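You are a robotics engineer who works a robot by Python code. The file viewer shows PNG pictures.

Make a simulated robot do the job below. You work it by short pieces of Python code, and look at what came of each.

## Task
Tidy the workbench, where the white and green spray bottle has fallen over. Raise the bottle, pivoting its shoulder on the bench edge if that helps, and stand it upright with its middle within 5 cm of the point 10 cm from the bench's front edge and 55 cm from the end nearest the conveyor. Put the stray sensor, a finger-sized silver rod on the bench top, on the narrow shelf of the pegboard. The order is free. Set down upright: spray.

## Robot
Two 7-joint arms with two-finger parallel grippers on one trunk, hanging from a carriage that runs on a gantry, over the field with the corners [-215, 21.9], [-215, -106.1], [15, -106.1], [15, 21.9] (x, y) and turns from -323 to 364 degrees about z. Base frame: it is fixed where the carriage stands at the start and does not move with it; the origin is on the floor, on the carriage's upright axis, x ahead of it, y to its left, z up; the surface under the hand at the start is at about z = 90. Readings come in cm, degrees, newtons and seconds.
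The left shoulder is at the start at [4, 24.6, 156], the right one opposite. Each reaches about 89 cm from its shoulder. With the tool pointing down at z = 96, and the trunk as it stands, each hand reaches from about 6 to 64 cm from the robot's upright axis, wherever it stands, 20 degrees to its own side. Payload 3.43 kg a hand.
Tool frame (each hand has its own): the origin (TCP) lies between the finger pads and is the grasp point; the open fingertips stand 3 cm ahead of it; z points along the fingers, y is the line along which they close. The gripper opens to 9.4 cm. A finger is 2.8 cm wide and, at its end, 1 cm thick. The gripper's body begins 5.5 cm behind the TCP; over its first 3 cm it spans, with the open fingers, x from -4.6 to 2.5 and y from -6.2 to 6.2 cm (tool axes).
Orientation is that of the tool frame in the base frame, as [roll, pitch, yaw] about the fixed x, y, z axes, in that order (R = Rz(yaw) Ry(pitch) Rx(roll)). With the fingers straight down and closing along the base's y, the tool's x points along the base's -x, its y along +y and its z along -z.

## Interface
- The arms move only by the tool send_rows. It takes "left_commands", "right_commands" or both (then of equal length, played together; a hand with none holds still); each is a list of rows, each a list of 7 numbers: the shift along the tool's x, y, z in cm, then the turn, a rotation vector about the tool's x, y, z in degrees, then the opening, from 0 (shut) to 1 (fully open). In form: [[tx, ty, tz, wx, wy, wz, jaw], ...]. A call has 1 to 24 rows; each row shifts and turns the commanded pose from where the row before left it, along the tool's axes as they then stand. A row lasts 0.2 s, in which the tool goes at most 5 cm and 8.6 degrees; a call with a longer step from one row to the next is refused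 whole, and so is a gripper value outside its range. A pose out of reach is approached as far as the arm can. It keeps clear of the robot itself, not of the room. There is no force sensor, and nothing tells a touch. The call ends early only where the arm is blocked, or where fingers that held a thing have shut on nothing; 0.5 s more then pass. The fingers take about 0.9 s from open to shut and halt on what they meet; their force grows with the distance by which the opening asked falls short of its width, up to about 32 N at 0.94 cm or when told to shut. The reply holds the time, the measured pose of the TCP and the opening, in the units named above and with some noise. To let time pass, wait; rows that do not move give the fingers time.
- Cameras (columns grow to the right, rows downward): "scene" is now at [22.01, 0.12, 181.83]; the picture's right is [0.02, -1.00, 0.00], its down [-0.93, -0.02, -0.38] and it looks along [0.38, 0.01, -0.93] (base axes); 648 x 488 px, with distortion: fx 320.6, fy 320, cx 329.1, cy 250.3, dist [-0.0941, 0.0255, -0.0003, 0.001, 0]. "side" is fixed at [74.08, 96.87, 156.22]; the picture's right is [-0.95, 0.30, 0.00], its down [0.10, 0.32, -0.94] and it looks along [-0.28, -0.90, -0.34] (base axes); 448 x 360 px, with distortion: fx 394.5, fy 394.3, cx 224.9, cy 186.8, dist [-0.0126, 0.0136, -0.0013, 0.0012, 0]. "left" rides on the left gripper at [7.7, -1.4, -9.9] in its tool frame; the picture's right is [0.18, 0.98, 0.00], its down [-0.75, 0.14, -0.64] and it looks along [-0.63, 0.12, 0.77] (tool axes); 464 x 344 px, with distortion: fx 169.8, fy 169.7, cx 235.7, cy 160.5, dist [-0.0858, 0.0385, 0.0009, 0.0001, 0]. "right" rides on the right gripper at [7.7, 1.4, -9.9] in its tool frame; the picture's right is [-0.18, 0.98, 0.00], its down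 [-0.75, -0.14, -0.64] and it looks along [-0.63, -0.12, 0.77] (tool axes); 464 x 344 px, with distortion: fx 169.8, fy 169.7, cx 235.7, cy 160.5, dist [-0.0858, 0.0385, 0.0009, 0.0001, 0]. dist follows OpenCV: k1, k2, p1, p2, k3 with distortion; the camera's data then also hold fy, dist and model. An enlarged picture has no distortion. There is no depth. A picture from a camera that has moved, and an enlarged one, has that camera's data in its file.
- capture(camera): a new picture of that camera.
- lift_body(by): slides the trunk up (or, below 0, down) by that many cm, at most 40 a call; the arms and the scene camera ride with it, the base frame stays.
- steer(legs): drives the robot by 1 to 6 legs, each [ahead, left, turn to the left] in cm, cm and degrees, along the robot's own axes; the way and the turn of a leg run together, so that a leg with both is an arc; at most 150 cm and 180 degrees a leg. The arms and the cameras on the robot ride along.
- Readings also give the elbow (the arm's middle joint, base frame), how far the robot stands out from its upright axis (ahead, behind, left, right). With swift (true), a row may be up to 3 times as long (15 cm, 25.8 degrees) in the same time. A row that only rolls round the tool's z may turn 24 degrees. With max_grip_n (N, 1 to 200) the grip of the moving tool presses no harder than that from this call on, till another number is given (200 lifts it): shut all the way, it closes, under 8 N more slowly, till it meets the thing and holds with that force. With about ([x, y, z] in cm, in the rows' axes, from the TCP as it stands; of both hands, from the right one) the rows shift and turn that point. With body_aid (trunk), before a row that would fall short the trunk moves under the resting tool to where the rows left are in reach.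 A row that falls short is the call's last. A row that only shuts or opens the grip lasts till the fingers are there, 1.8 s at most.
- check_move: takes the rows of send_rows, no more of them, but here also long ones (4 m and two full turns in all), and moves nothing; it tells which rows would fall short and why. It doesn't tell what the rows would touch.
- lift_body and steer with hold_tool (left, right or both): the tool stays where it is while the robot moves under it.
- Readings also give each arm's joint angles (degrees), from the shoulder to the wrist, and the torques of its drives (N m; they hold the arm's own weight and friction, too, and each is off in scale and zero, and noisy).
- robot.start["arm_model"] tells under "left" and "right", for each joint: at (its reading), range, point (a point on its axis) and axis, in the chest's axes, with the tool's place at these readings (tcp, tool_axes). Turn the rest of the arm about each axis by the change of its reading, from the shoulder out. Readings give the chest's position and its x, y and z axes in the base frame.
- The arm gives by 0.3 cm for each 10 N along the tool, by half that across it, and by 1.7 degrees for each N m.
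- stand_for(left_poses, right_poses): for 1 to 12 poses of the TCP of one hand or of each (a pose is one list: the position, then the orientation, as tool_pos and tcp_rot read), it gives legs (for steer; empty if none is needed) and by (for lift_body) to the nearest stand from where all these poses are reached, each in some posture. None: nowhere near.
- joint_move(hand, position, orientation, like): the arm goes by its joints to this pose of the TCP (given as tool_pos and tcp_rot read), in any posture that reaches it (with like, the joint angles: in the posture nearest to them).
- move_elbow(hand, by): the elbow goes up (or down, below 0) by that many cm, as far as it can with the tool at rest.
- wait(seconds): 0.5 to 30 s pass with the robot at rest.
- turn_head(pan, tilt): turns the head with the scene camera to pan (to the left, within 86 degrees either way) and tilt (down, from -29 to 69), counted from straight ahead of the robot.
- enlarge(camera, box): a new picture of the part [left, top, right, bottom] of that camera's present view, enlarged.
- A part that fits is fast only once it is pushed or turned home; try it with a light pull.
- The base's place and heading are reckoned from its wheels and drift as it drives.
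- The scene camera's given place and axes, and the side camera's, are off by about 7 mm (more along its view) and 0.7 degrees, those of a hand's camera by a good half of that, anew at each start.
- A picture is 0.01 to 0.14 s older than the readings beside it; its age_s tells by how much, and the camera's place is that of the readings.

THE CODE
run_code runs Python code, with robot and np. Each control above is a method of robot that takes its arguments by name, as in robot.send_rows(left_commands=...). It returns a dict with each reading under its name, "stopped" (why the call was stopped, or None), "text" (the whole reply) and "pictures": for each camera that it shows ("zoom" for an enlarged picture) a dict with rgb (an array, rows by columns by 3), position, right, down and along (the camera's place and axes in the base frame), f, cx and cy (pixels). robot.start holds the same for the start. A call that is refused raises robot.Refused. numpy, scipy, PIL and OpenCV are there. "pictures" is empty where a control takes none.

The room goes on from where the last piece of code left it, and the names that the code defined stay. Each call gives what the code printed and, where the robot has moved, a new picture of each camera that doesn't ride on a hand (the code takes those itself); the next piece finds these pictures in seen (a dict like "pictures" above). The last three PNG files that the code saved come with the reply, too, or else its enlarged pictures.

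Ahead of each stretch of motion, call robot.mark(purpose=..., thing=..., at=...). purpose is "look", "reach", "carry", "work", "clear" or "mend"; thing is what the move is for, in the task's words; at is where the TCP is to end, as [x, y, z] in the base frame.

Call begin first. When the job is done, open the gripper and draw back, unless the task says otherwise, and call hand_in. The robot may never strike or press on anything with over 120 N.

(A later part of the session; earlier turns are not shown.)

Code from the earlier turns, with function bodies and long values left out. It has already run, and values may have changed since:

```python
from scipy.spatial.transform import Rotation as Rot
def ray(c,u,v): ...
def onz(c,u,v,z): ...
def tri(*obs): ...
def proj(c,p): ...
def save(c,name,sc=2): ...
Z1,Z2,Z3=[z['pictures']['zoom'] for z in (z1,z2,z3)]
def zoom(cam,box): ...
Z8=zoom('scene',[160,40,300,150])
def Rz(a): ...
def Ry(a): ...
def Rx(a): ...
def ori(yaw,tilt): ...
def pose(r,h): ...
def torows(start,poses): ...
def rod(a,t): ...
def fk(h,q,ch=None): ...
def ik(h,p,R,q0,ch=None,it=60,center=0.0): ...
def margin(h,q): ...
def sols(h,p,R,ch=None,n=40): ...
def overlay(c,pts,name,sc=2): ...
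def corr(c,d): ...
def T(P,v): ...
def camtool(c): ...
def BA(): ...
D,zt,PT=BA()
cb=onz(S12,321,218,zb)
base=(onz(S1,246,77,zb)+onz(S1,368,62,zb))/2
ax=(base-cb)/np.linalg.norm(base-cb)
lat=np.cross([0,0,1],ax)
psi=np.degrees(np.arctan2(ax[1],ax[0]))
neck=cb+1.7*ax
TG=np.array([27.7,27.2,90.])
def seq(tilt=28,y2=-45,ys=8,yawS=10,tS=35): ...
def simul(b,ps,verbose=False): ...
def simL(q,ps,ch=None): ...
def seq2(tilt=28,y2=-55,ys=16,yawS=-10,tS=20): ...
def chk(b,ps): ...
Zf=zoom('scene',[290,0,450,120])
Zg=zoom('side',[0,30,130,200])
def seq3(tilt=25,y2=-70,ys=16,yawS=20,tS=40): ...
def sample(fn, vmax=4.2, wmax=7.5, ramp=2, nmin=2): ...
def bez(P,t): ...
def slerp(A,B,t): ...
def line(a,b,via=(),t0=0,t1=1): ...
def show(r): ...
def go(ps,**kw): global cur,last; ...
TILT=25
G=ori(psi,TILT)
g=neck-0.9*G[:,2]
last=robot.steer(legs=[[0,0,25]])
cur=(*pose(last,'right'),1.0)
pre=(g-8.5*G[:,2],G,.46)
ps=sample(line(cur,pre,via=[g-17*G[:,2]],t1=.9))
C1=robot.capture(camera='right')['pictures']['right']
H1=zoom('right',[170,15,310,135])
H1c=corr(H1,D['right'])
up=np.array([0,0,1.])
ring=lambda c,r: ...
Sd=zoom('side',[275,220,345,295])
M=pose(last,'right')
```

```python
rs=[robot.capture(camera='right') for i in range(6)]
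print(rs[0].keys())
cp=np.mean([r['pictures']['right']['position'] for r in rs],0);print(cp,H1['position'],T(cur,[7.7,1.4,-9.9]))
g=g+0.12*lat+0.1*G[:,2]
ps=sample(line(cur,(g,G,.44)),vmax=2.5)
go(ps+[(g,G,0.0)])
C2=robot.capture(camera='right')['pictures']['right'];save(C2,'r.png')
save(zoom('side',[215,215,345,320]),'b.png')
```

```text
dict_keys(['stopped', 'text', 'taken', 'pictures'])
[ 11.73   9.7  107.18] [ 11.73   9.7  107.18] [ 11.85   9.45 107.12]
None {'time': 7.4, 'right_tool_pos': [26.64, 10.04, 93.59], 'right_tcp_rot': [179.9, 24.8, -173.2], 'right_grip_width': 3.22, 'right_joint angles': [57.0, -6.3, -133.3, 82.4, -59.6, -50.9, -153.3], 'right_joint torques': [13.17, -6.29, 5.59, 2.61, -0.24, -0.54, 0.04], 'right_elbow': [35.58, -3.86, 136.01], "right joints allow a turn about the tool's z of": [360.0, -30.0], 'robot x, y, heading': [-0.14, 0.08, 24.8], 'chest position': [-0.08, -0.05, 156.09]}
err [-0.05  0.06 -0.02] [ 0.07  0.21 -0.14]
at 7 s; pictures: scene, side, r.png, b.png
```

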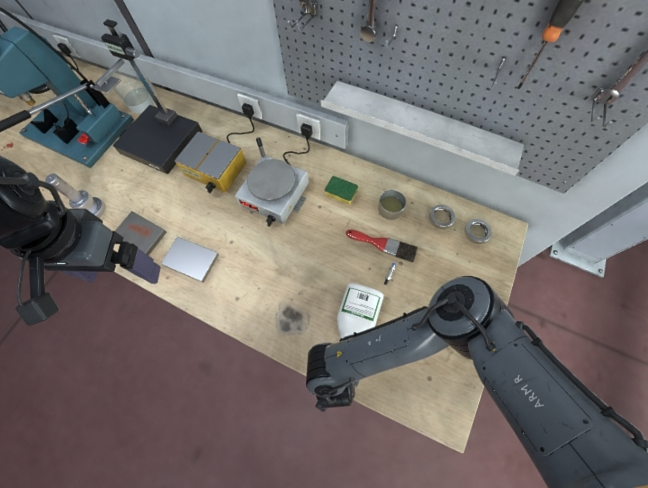

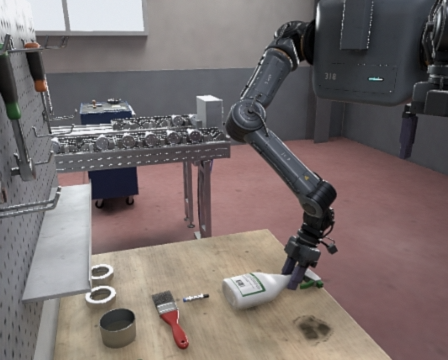

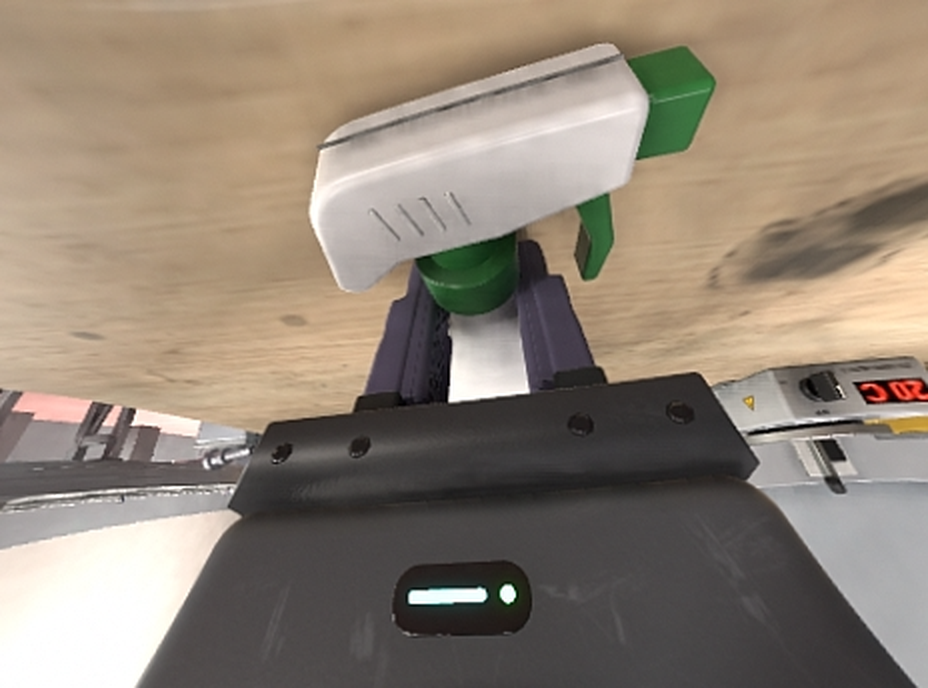

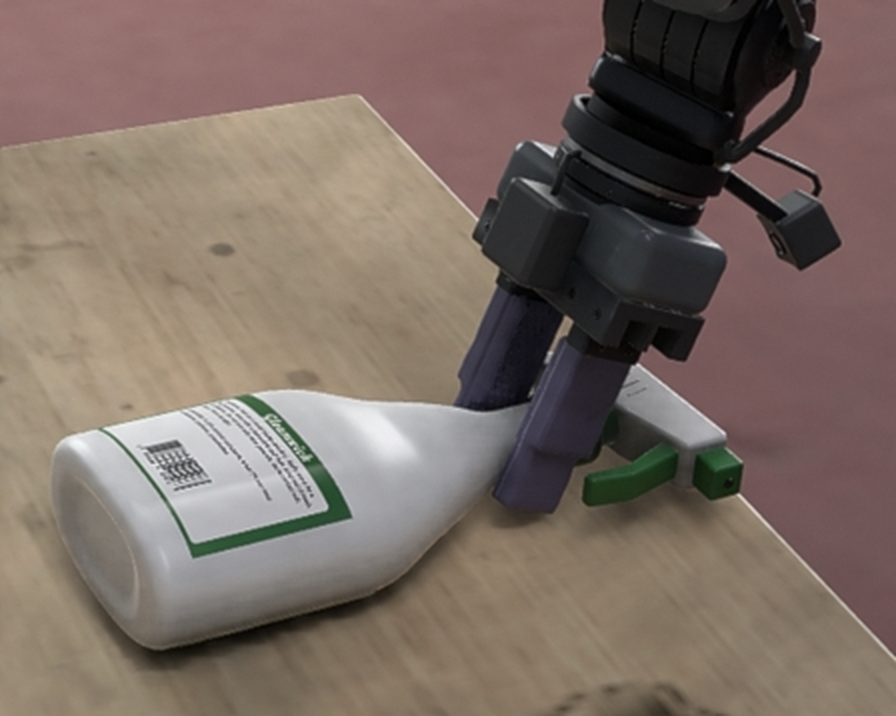

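```python
b0=base+0.2*lat;b0[2]=92.88
B0=Rz(psi);Rrel=B0.T@G;prel=B0.T@(g-b0)
def bottle(th,yaw,xy,c):
    B=Rz(yaw)@Ry(th);a=np.radians(th);h=2.88;rho=.8
    b=np.array([xy[0],xy[1],90+(h-rho)*np.cos(a)-rho*np.sin(a)+rho+c])
    return b+B@prel,B@Rrel,0.0
xy1=b0[:2]+[-1.5,0.8]
f1=lambda t:bottle(55*t,psi-7*t**3,b0[:2]+(xy1-b0[:2])*t**3,0.7*t**2)
Y2=-70
f2=lambda t:bottle(55+35*(1-(1-t)**2),psi-7+(Y2-psi+7)*t,bez([xy1,xy1+[-7,4],TG[:2]],t),.7+2.0*(1-(1-t)**3))
p1=sample(f1,vmax=3,wmax=5.5);p2=sample(f2,vmax=3,wmax=6.5)
print(len(p1),len(p2))
print(robot.check_move(right_commands=torows(cur,p1+p2[1::2]+[bottle(90,Y2,TG[:2],0)]))['text'])
robot.mark(purpose='carry',thing='spray bottle',at=bottle(90,Y2,TG[:2],0)[0].round(1).tolist())
go(p1)
C3=robot.capture(camera='right')['pictures']['right'];save(C3,'r.png')
save(zoom('side',[180,180,345,330]),'b.png')
```

```text
13 15
every row is in reach
None {'time': 10.6, 'right_tool_pos': [33.92, 13.19, 108.58], 'right_tcp_rot': [-180.0, -30.4, 179.9], 'right_grip_width': 3.21, 'right_joint angles': [80.2, 11.9, -120.9, 82.9, -52.4, 24.5, -172.4], 'right_joint torques': [23.3, -2.6, 9.56, 1.56, 0.21, 0.6, 0.11], 'right_elbow': [45.63, -10.79, 148.54], "right joints allow a turn about the tool's z of": [360.0, -20.0], 'robot x, y, heading': [-0.14, 0.08, 24.8], 'chest position': [-0.1, -0.05, 156.06]}
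err [-0.08  0.02  0.04] [ 0.    0.4  -0.09]
at 11 s; pictures: scene, side, r.png, b.png
```

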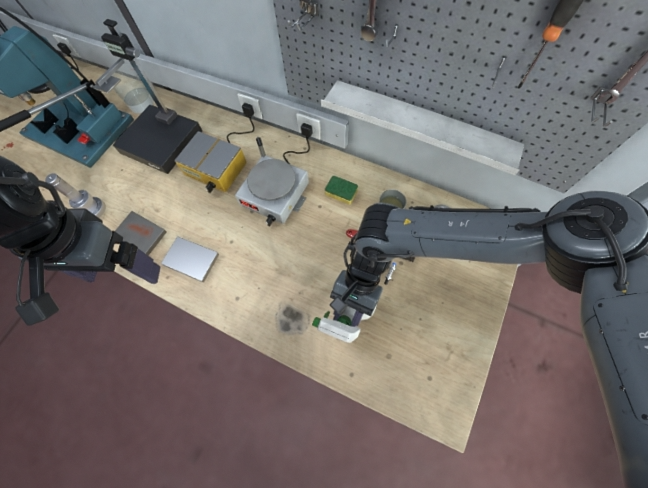

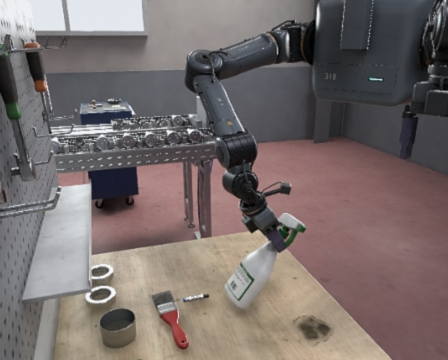

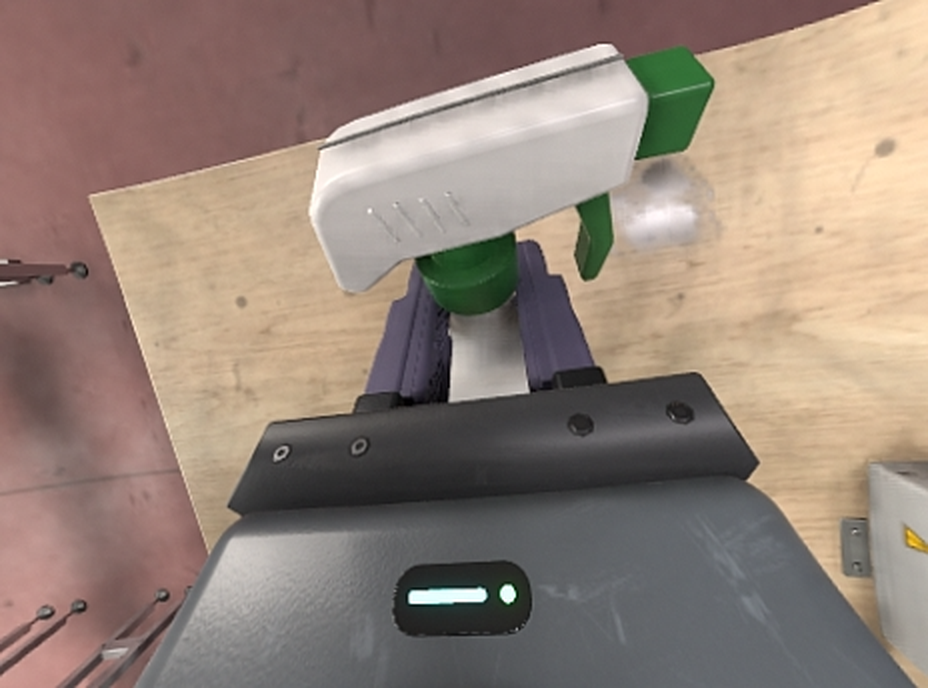

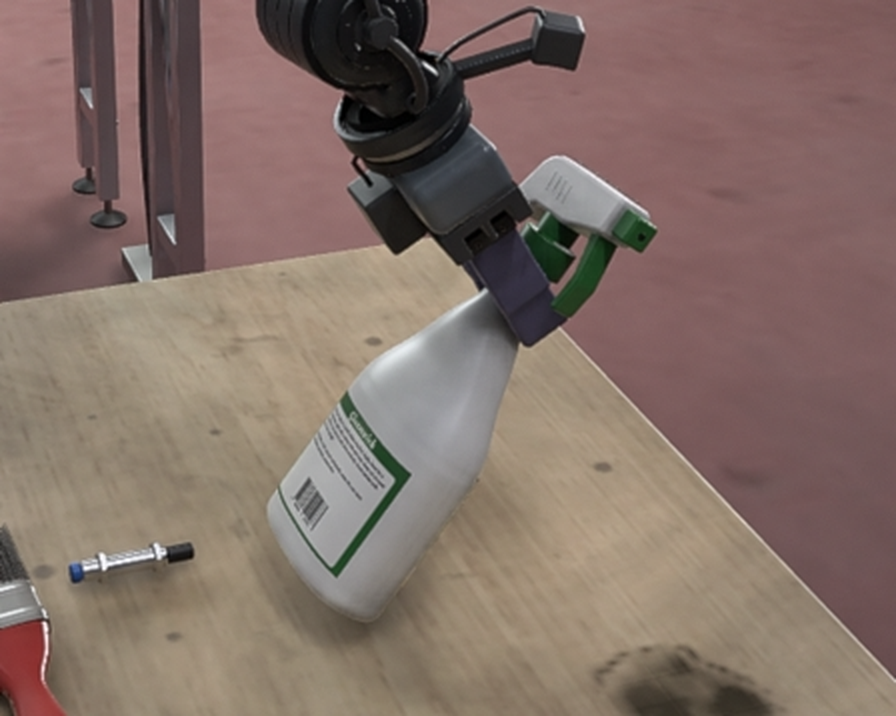

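```python
c3=corr(C3,D['right'])
for uv in [(89.5,196.5),(320,145),(760,41),(208,560)]: print(onz(c3,uv[0]/2-.25,uv[1]/2-.25,90))
go(p2)
C4=robot.capture(camera='right')['pictures']['right'];save(C4,'r.png')
Sd2=zoom('side',[235,205,395,355])
def outline(M):
    B=M[1]@Rrel.T;b=M[0]-B@prel
    return [b+B@np.array([-h,5.2*np.sign(np.cos(a))*abs(np.cos(a))**.7,2.88*np.sign(np.sin(a))*abs(np.sin(a))**.7]) for h in(0.4,10.3) for a in np.linspace(0,2*np.pi,24)]+[b+B@np.array([-h,0,0]) for h in (21,27.2)]
overlay(corr(Sd2,D['side']),outline(pose(last,'right')),'b.png')
```

```text
[ 18.2 -26.5  90. ]
[18.47 -0.74 90.  ]
[18.04 36.65 90.  ]
[ 61.68 -26.84  90.  ]
None {'time': 14.4, 'right_tool_pos': [27.67, 26.48, 112.39], 'right_tcp_rot': [179.4, -65.0, 110.6], 'right_grip_width': 3.2, 'right_joint angles': [44.2, 27.1, -91.4, 96.7, -12.6, -1.0, -137.5], 'right_joint torques': [16.8, -5.06, 9.9, 8.4, 2.47, 1.5, 0.09], 'right_elbow': [39.64, -22.85, 132.96], "right joints allow a turn about the tool's z of": [350.0, -60.0], 'robot x, y, heading': [-0.14, 0.08, 24.8], 'chest position': [-0.09, -0.05, 156.12]}
err [-0.2  -0.01  0.06] [ 0.09 -0.24  0.06]
at 14 s; pictures: scene, side, r.png, b.png
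```

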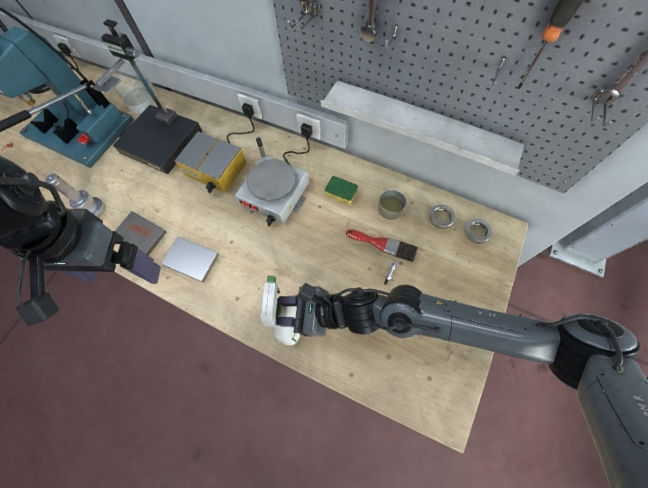

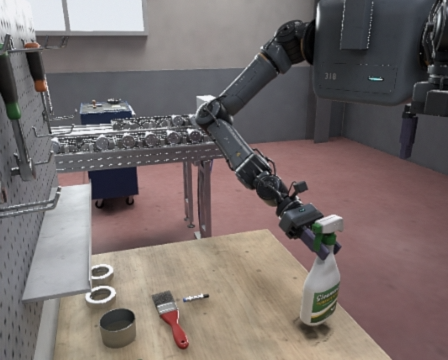

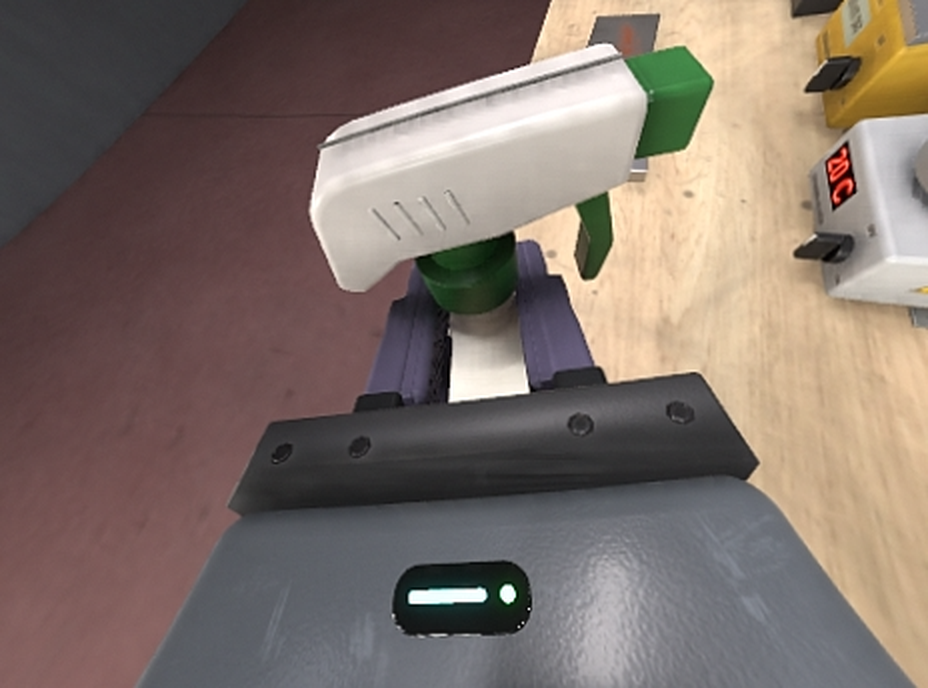

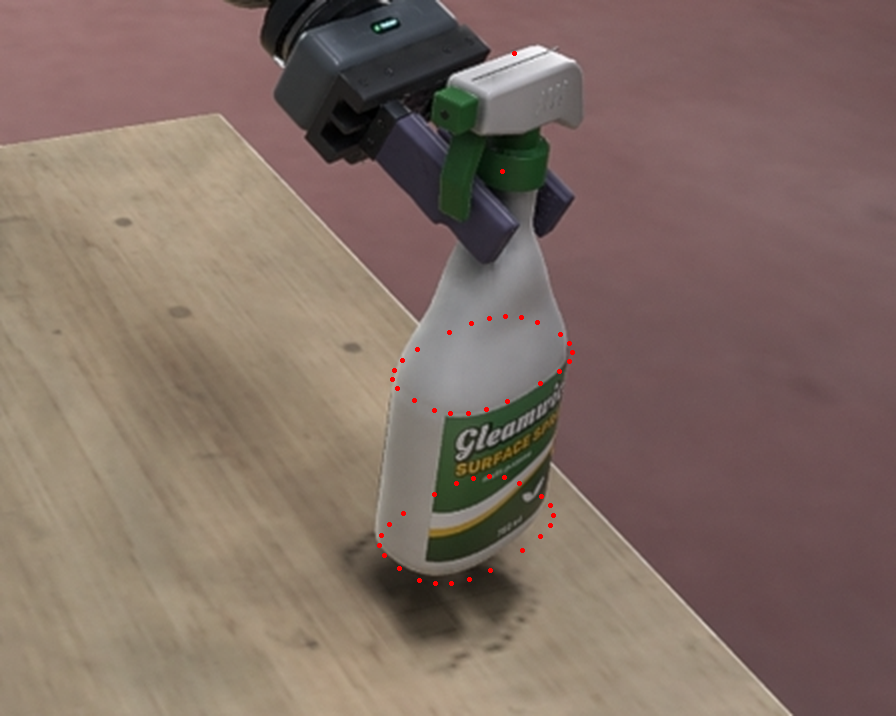

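```python
TG=np.array([28.0,27.7,90])
e=bottle(90,Y2,TG[:2],-0.25)
go(sample(line(cur,e),vmax=1.2))
C5=robot.capture(camera='right')['pictures']['right'];save(C5,'r.png')
Sd3=zoom('side',[235,205,395,355])
overlay(corr(Sd3,D['side']),outline(pose(last,'right'))[24:],'b.png')
```

```text
None {'time': 15.7, 'right_tool_pos': [27.95, 27.28, 109.67], 'right_tcp_rot': [-179.9, -65.4, 110.2], 'right_grip_width': 3.15, 'right_joint angles': [42.8, 24.6, -92.2, 90.5, -11.2, 2.6, -139.3], 'right_joint torques': [14.88, -3.14, 7.1, 5.36, 1.44, 0.45, -0.07], 'right_elbow': [38.25, -21.88, 132.36], "right joints allow a turn about the tool's z of": [350.0, -60.0], 'robot x, y, heading': [-0.14, 0.08, 24.8], 'chest position': [-0.08, -0.04, 156.14]}
err [-0.22  0.29  0.29] [0.36 0.18 0.29]
at 16 s; pictures: scene, side, r.png, b.png
```

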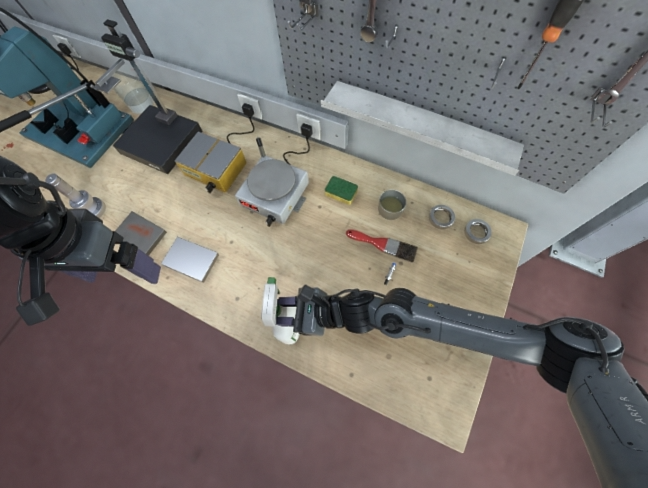

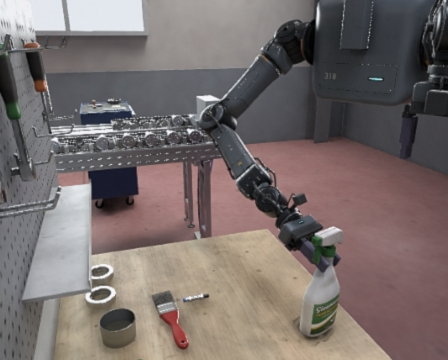

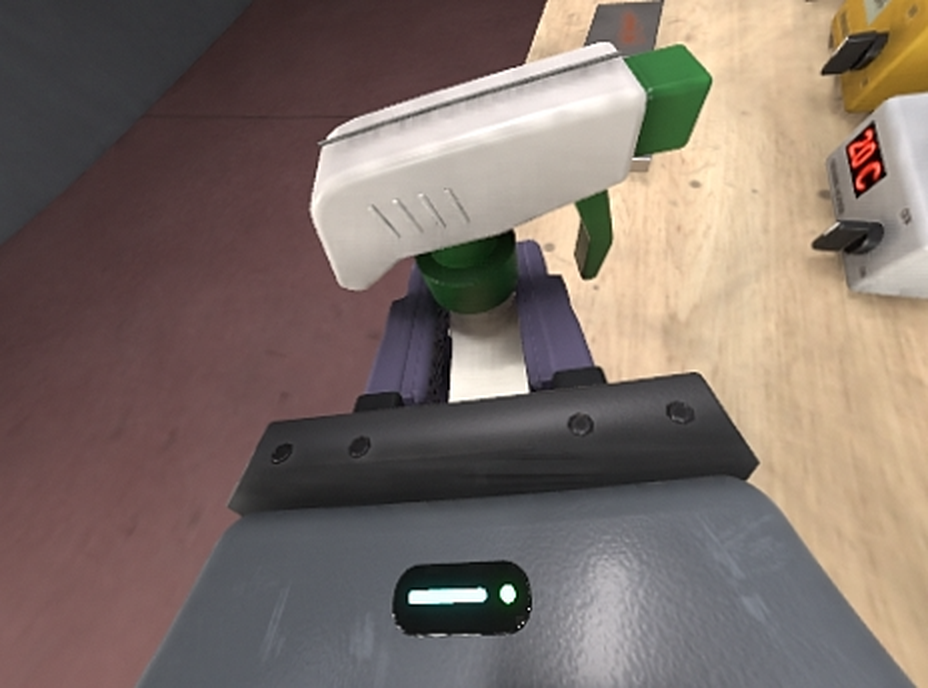

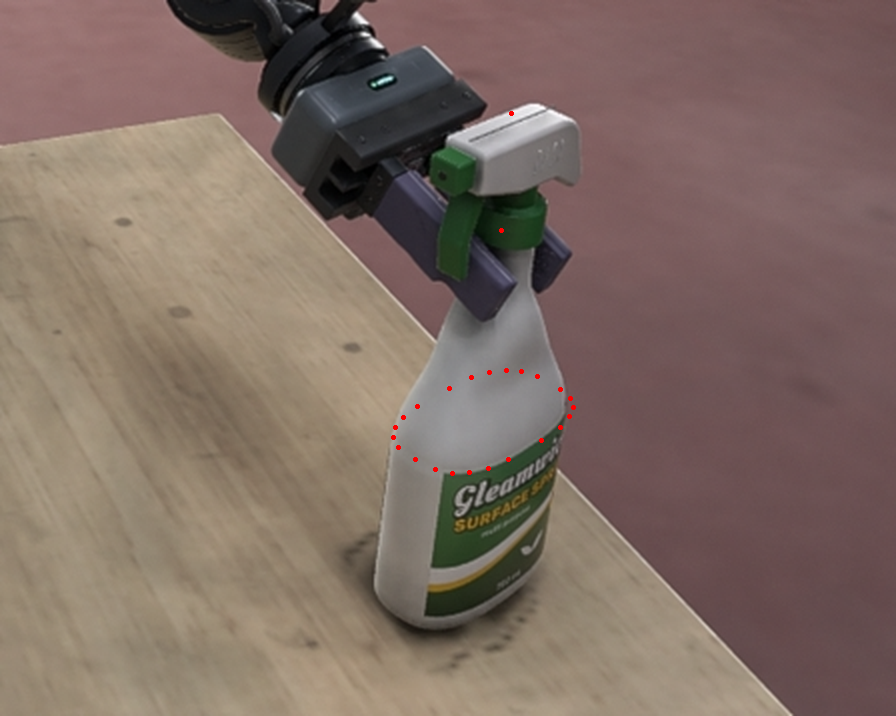

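```python
E=cur[1];back=(cur[0]-8*E[:,2],E,.46)
robot.mark(purpose='clear',thing='spray bottle',at=back[0].round(1).tolist())
op=(cur[0],E,.46)
go([op]+sample(line(op,back),vmax=3))
C6=robot.capture(camera='right')['pictures']['right'];save(C6,'r.png')
save(zoom('side',[235,185,395,355]),'b.png')
Z13=zoom('scene',[365,250,415,295]);save(Z13,'c.png',1)
```

```text
None {'time': 17.8, 'right_tool_pos': [30.75, 20.25, 112.79], 'right_tcp_rot': [180.0, -65.0, 110.3], 'right_grip_width': 4.36, 'right_joint angles': [44.6, 37.6, -91.3, 102.4, -13.0, 3.7, -138.3], 'right_joint torques': [14.48, -1.15, 7.16, 6.07, 1.18, 0.62, 0.04], 'right_elbow': [39.94, -28.66, 135.45], "right joints allow a turn about the tool's z of": [350.0, -60.0], 'robot x, y, heading': [-0.14, 0.09, 24.8], 'chest position': [-0.08, -0.03, 156.12]}
err [0.1  0.07 0.02] [ 0.  -0.   0.3]
at 18 s; pictures: scene, side, r.png, b.png, c.png
```

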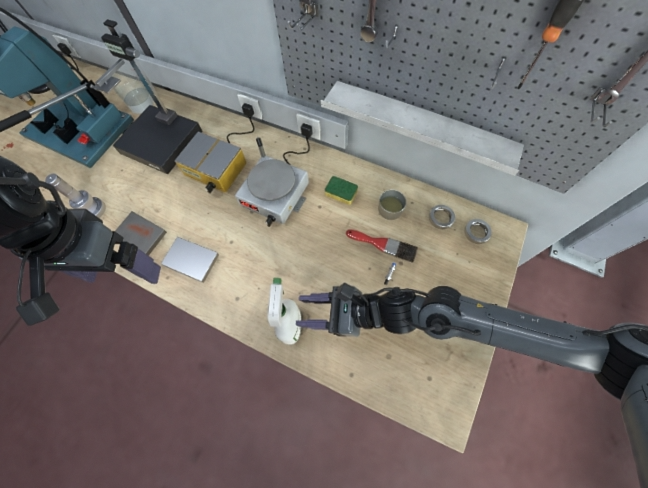

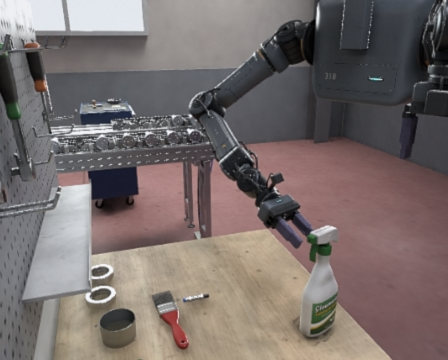

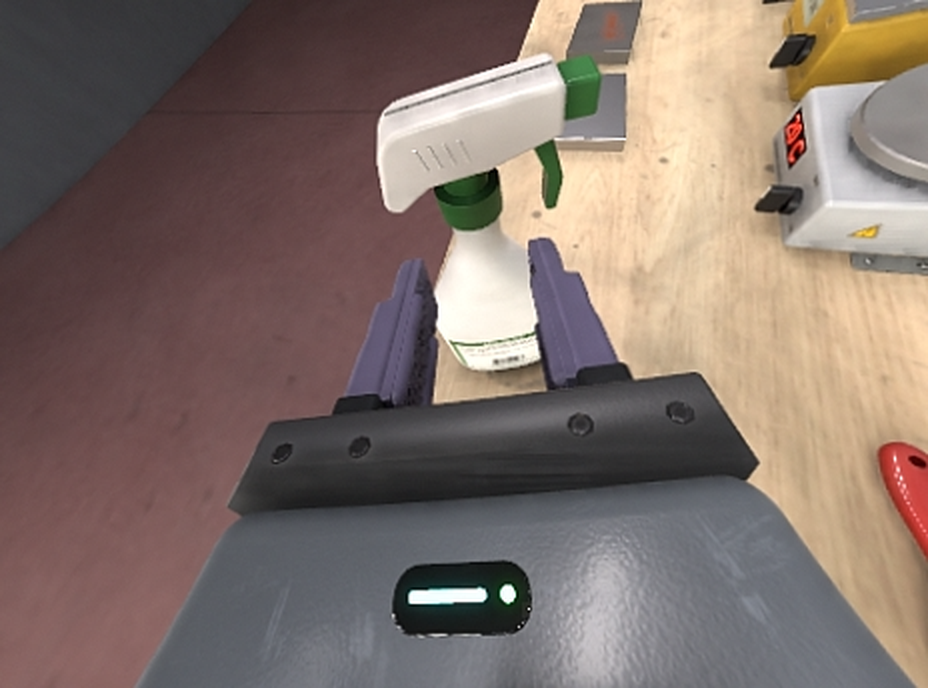

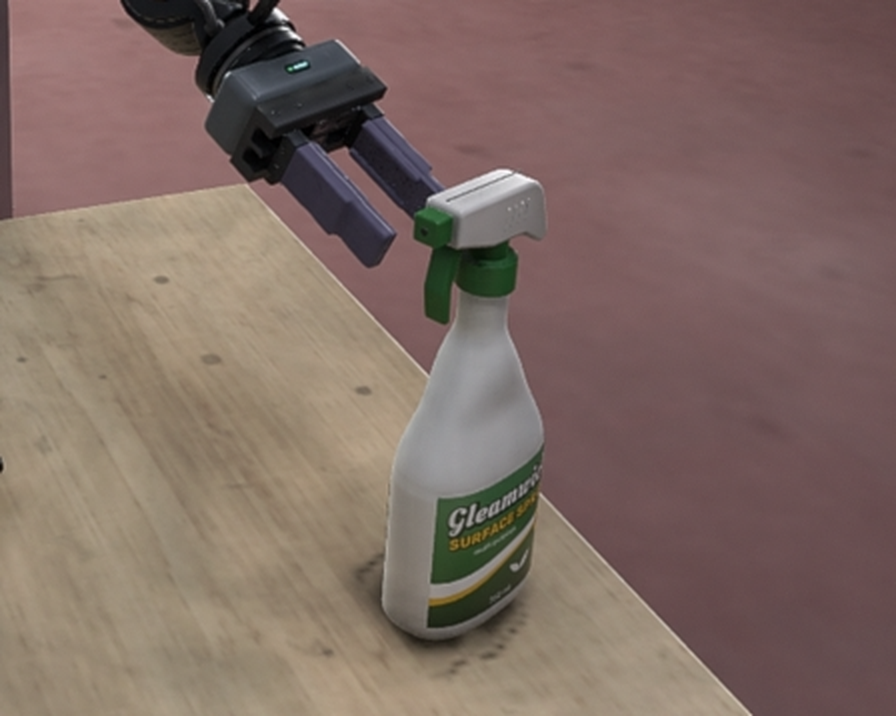

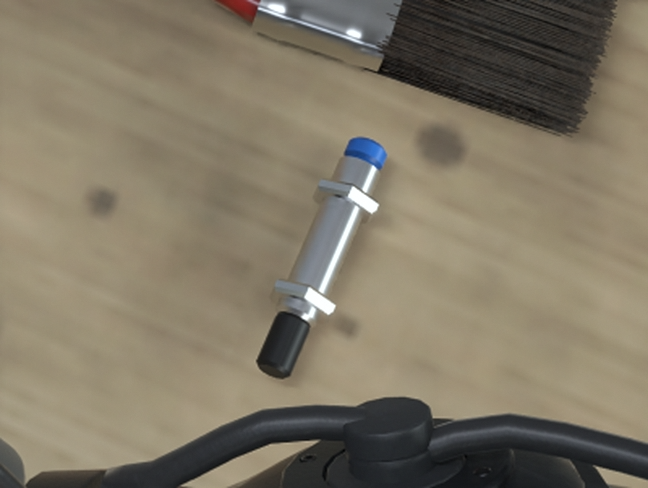

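```python
S13=corr(Z13,D['scene']);S3=corr(Z3,D['scene'])
print([onz(S13,*uv,90.85) for uv in [(273,372),(305,297),(348,197),(369,143)]])
print([onz(S3,*uv,90.85) for uv in [(329,342),(331,291),(333,221),(335,184)]])
tS=40
Sg=ori(-180,-tS)
def sens_tcp(mid,R,zc):
    # TCP so that the pad's lowest corner is at height zc, just short of the point between the nuts
    f=R[:,2].copy();f[2]=0;f/=np.linalg.norm(f)
    return np.array([mid[0],mid[1],zc])-0.25*f-R@np.array([-1.4,0,3.0])
sp=sens_tcp([54.2,8.0],Sg,90.15);print(sp)
robot.mark(purpose='reach',thing='stray sensor',at=sp.round(1).tolist())
pre=(sp-4*Sg[:,2]+[0,0,1.5],Sg,.42)
ps=sample(line(cur,pre,via=[np.array([37,10,108])],t1=.95));print(len(ps))
print(np.array([T(p,[0,3.2,3]) for p in ps[:6]]))
go(ps)
C7=robot.capture(camera='right')['pictures']['right'];save(C7,'r.png')
H2=zoom('right',[175,50,295,160]);save(H2,'a.png')
save(zoom('side',[150,230,270,330]),'b.png')
```

```text
[array([50.35,  7.64, 90.85]), array([52.71,  7.64, 90.85]), array([55.91,  7.64, 90.85]), array([57.65,  7.7 , 90.85])]
[array([50.29,  7.75, 90.85]), array([52.57,  7.75, 90.85]), array([55.78,  7.79, 90.85]), array([57.51,  7.76, 90.85])]
[53.09  8.   93.35]
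18
[[ 33.13  23.32 111.26]
 [ 33.93  22.3  110.76]
 [ 35.14  20.79 109.99]
 [ 36.35  19.3  109.17]
 [ 37.56  17.83 108.33]
 [ 38.77  16.39 107.45]]
None {'time': 21.8, 'right_tool_pos': [50.55, 8.01, 97.76], 'right_tcp_rot': [179.9, -40.0, 0.1], 'right_grip_width': 4.07, 'right_joint angles': [21.1, 20.0, -70.6, 77.6, 33.6, -65.1, -117.0], 'right_joint torques': [12.38, -2.39, 3.73, 6.54, 0.86, 0.26, 0.07], 'right_elbow': [29.29, -23.28, 125.82], "right joints allow a turn about the tool's z of": [140.0, -190.0], 'robot x, y, heading': [-0.14, 0.08, 24.8], 'chest position': [-0.08, -0.04, 156.12]}
err [ 0.03  0.01 -0.15] [-0.08 -0.    0.04]
at 22 s; pictures: scene, side, r.png, a.png, b.png
```

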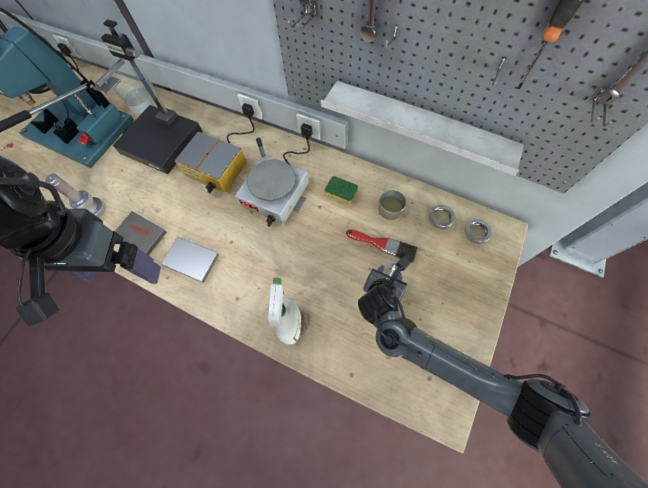

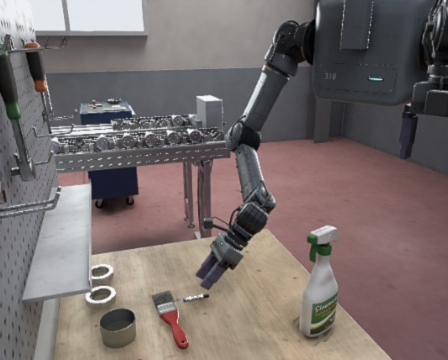

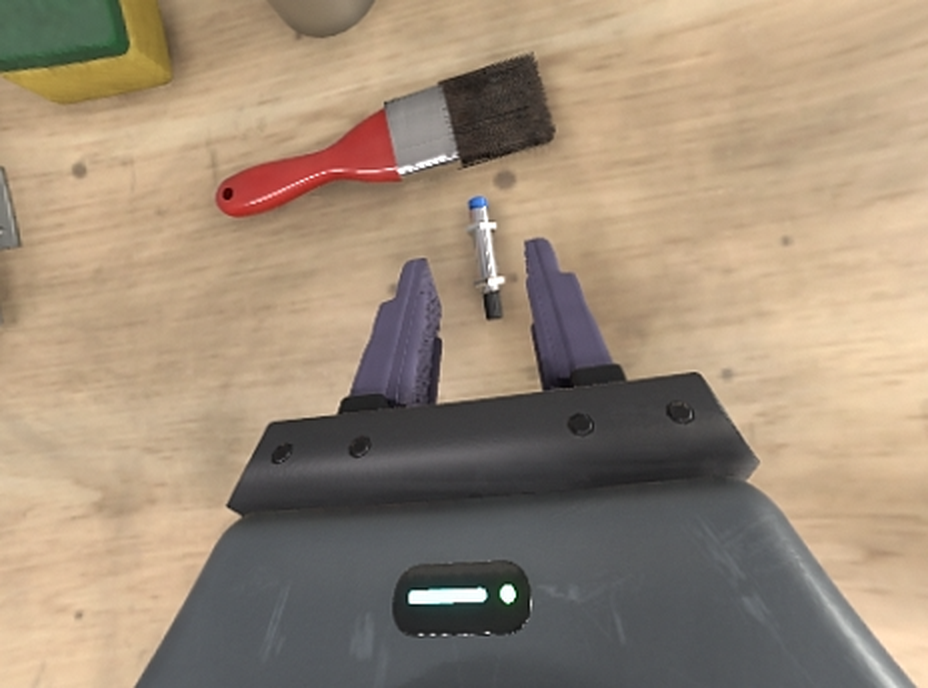

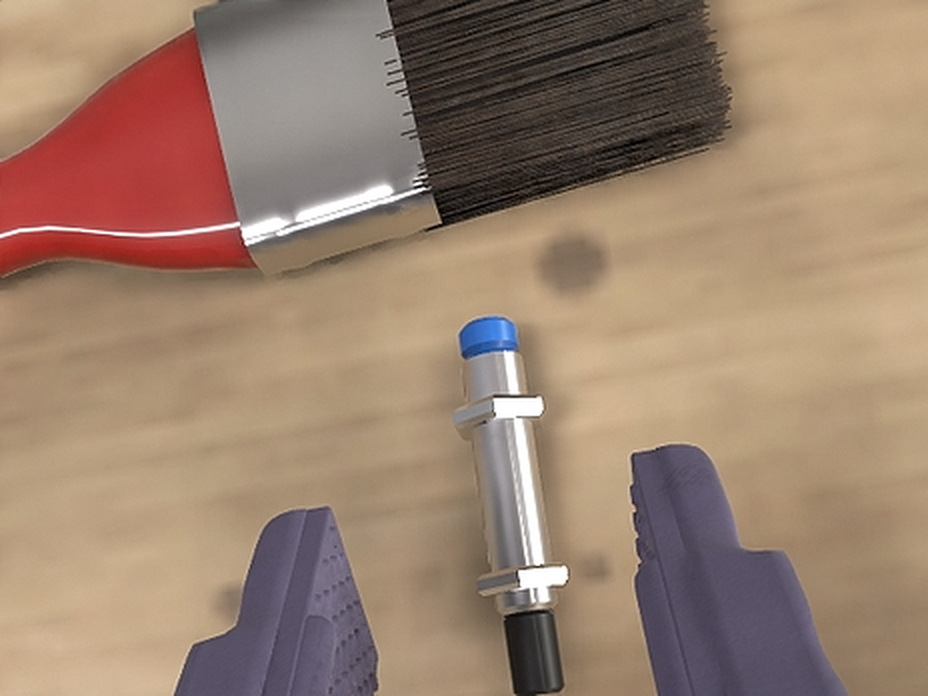

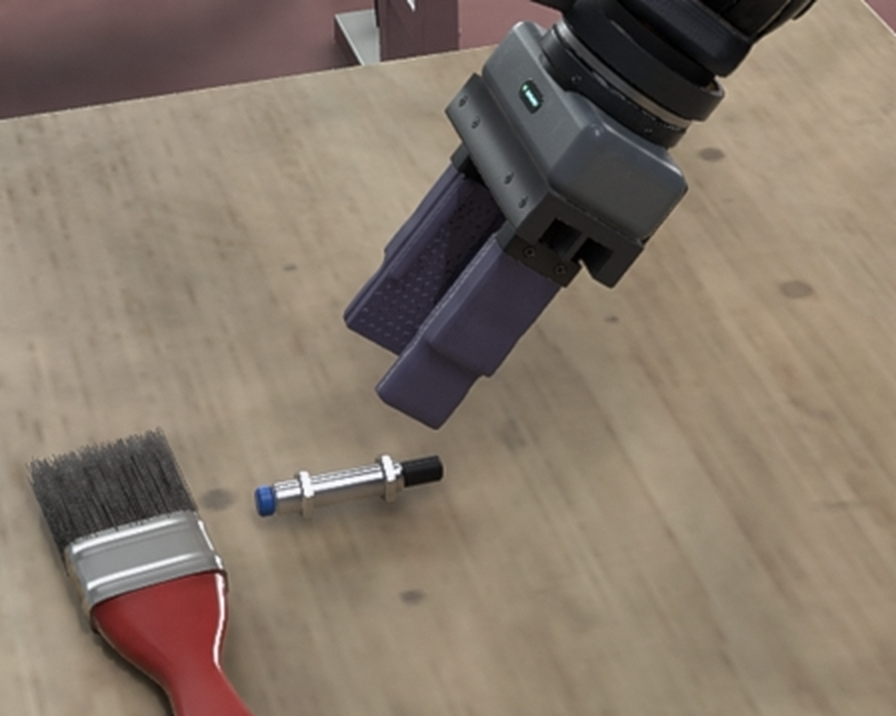

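```python
h2=corr(H2,D['right']);c7=corr(C7,D['right'])
hf=lambda u,v:(u/2-.25,v/2-.25)
n1=onz(h2,*hf(499,414),90.9);n2=onz(h2,*hf(523,581),90.9);print(n1,n2,onz(h2,*hf(487,322),90.9),onz(c7,*hf(494,318),90.9),onz(h2,*hf(573,263),90))
print(onz(H2,*hf(499,414),90.9),onz(H2,*hf(523,581),90.9))
print(H2['position'],T(cur,[7.7,1.4,-9.9]))
Sd4=corr(zoom('side',[150,230,270,330]),D['side'])
M=pose(last,'right')
overlay(Sd4,[T(M,[x,y,3]) for x in(-1.4,1.4) for y in(2.03,-3.03)]+[n1,n2],'b.png')
```

```text
[55.77  7.93 90.9 ] [52.55  7.92 90.9 ] [57.54  7.92 90.9 ] [50.49  7.96 90.9 ] [58.71  6.13 90.  ]
[55.37  7.66 90.9 ] [52.16  7.65 90.9 ]
[ 49.9    6.66 110.45] [ 50.06   6.6  110.45]
at 22 s; pictures: b.png
```

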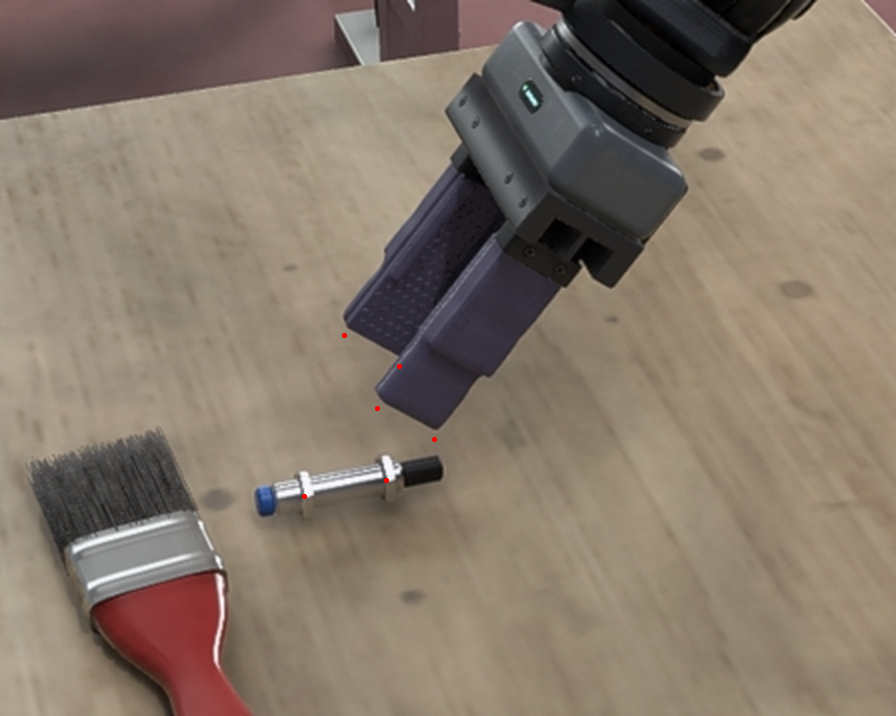

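```python
sp=sens_tcp([54.2,7.9],Sg,90.03)
go(sample(line(cur,(sp,Sg,.36)),vmax=2)+[(sp,Sg,0.0)],max_grip_n=20)
H3=zoom('right',[175,70,295,180]);save(H3,'a.png')
save(zoom('side',[160,250,240,320]),'b.png')
```

```text
None {'time': 24.4, 'right_tool_pos': [53.1, 8.08, 93.22], 'right_tcp_rot': [-179.9, -40.2, -0.2], 'right_grip_width': 1.15, 'right_joint angles': [21.3, 14.9, -66.7, 63.6, 26.7, -55.6, -112.7], 'right_joint torques': [11.73, -2.89, 2.85, 5.88, 0.64, 0.02, 0.11], 'right_elbow': [28.46, -20.56, 125.48], "right joints allow a turn about the tool's z of": [130.0, -180.0], 'robot x, y, heading': [-0.14, 0.08, 24.8], 'chest position': [-0.06, -0.03, 156.12]}
err [ 0.01  0.18 -0.01] [ 0.08 -0.2  -0.14]
at 24 s; pictures: scene, side, a.png, b.png
```

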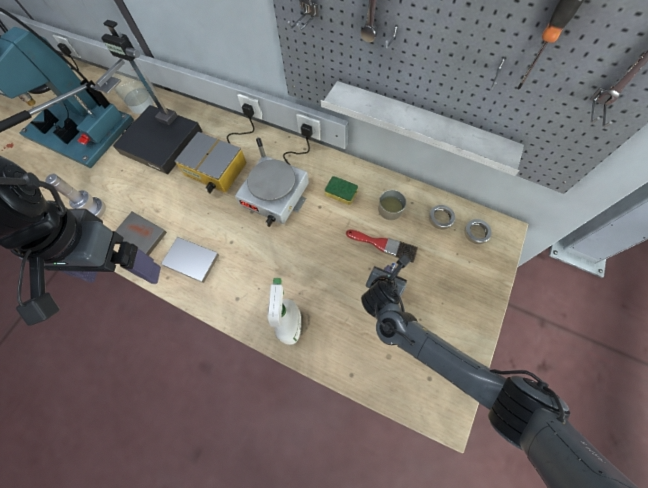

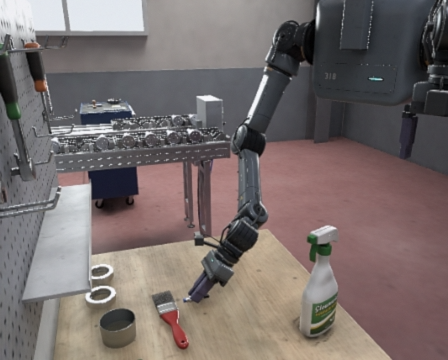

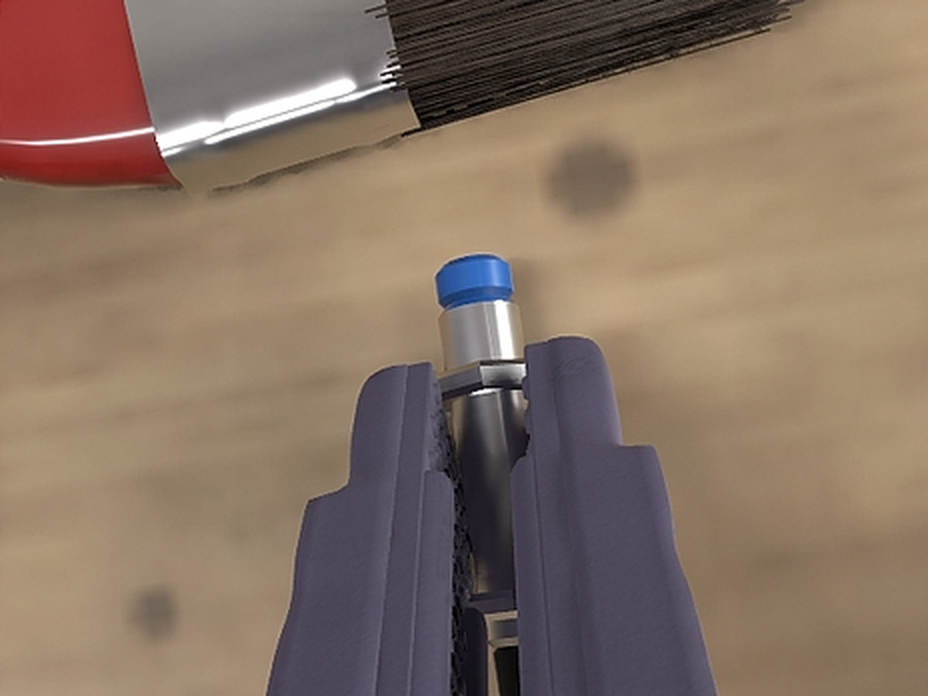

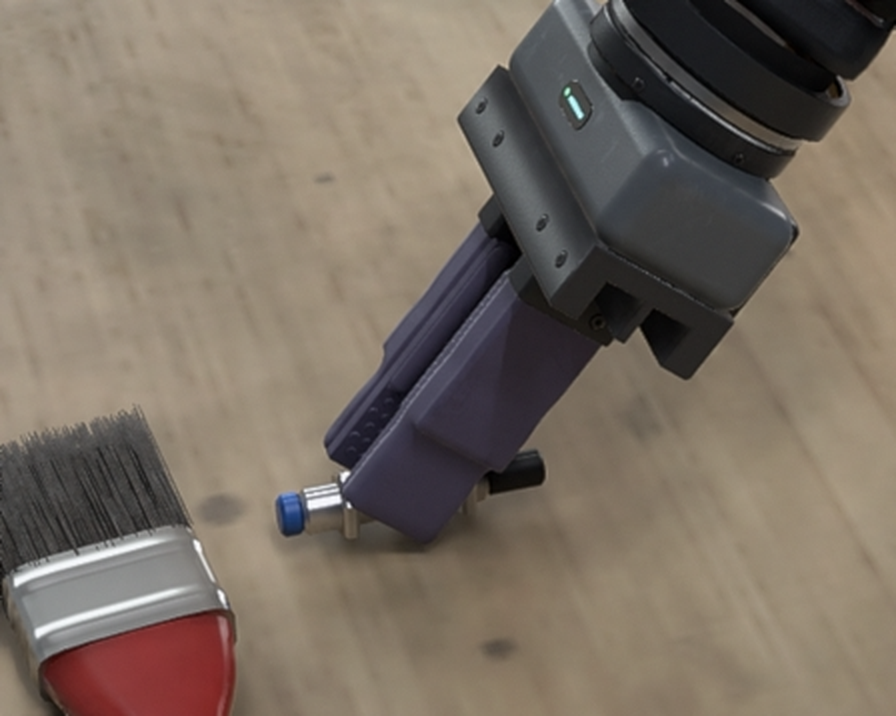

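```python
print('hook r',tri((corr(Zf,D['scene']),117,257),(corr(Zg,D['side']),176,199)),'hook l',tri((corr(Z8,D['scene']),219,83),(corr(Zg,D['side']),131,256)))
srel=Sg.T@(np.array([54.0,7.9,90.0])-sp)   # point on the bench under the sensor's middle, in tool axes
Sh=ori(-180+20,-tS)
place=lambda x,y,z:np.array([x,y,z])-Sh@srel
over=(place(81.6,17.6,124.3),Sh,0.0)
ps=sample(line(cur,over,via=[sp+[0,0,14],np.array([58,11,129]),np.array([68,14,131])],t0=.1,t1=.9))
print(len(ps));print(np.array([T(p,srel+Sg.T@np.array([3.6,0,0])) for p in ps]))
print(robot.check_move(right_commands=torows(cur,ps+[(place(82.8,18,120.7),Sh,0)]))['text'])
tp=np.array([T(p,srel+Sg.T@np.array([3.6,0,0])) for p in ps]);assert np.interp(75,tp[:,0],tp[:,2])>123
```

```text
hook r (array([ 79.55,   4.55, 139.54]), [0.02, 0.02]) hook l (array([ 82.01,  27.45, 139.33]), [0.03, 0.03])
15
[[ 57.62   7.91  91.38]
 [ 57.75   7.99  94.13]
 [ 58.15   8.29  98.24]
 [ 58.79   8.75 102.31]
 [ 59.67   9.32 106.32]
 [ 60.83   9.99 110.24]
 [ 62.32  10.77 114.03]
 [ 64.23  11.69 117.6 ]
 [ 66.66  12.75 120.79]
 [ 69.7   13.97 123.34]
 [ 73.27  15.28 124.93]
 [ 77.15  16.6  125.47]
 [ 81.07  17.81 125.16]
 [ 83.69  18.5  124.63]
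 [ 84.98  18.83 124.3 ]]
every row is in reach
at 24 s; pictures: scene, side
```

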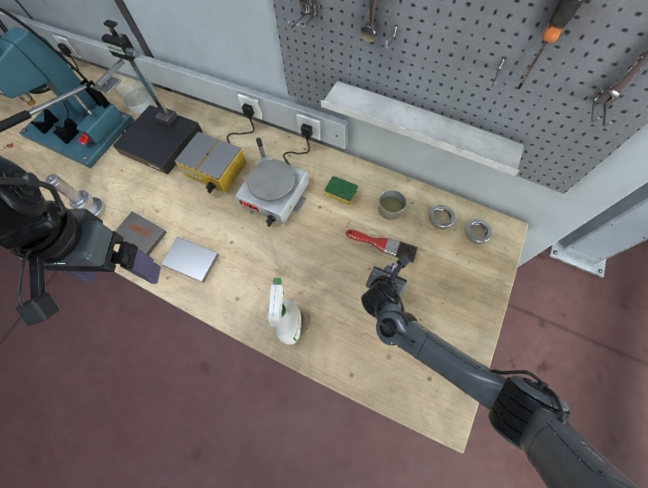

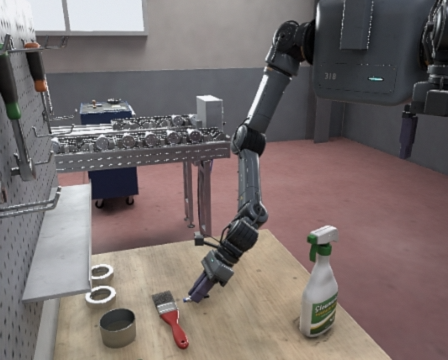

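```python
robot.mark(purpose='carry',thing='stray sensor',at=place(82.8,18,120.7).round(1).tolist())
go(ps)
C8=robot.capture(camera='right')['pictures']['right'];save(C8,'r.png')
Sd5=zoom('side',[20,150,140,270]);save(Sd5,'b.png')
Z14=zoom('scene',[370,60,490,170]);save(Z14,'c.png',1.5)
```

```text
None {'time': 28.0, 'right_tool_pos': [80.56, 17.58, 127.53], 'right_tcp_rot': [179.9, -40.2, 20.0], 'right_grip_width': 1.12, 'right_joint angles': [54.4, 2.5, -19.0, 48.7, -8.7, -62.2, -150.8], 'right_joint torques': [25.03, -2.08, 1.77, 9.12, 0.55, 0.48, 0.1], 'right_elbow': [40.67, -8.68, 138.61], "right joints allow a turn about the tool's z of": [360.0, -150.0], 'robot x, y, heading': [-0.14, 0.08, 24.8], 'chest position': [-0.08, -0.04, 156.04]}
err [-0.19  0.29  0.  ] [-0.   -0.21 -0.06]
at 28 s; pictures: scene, side, r.png, b.png, c.png
```

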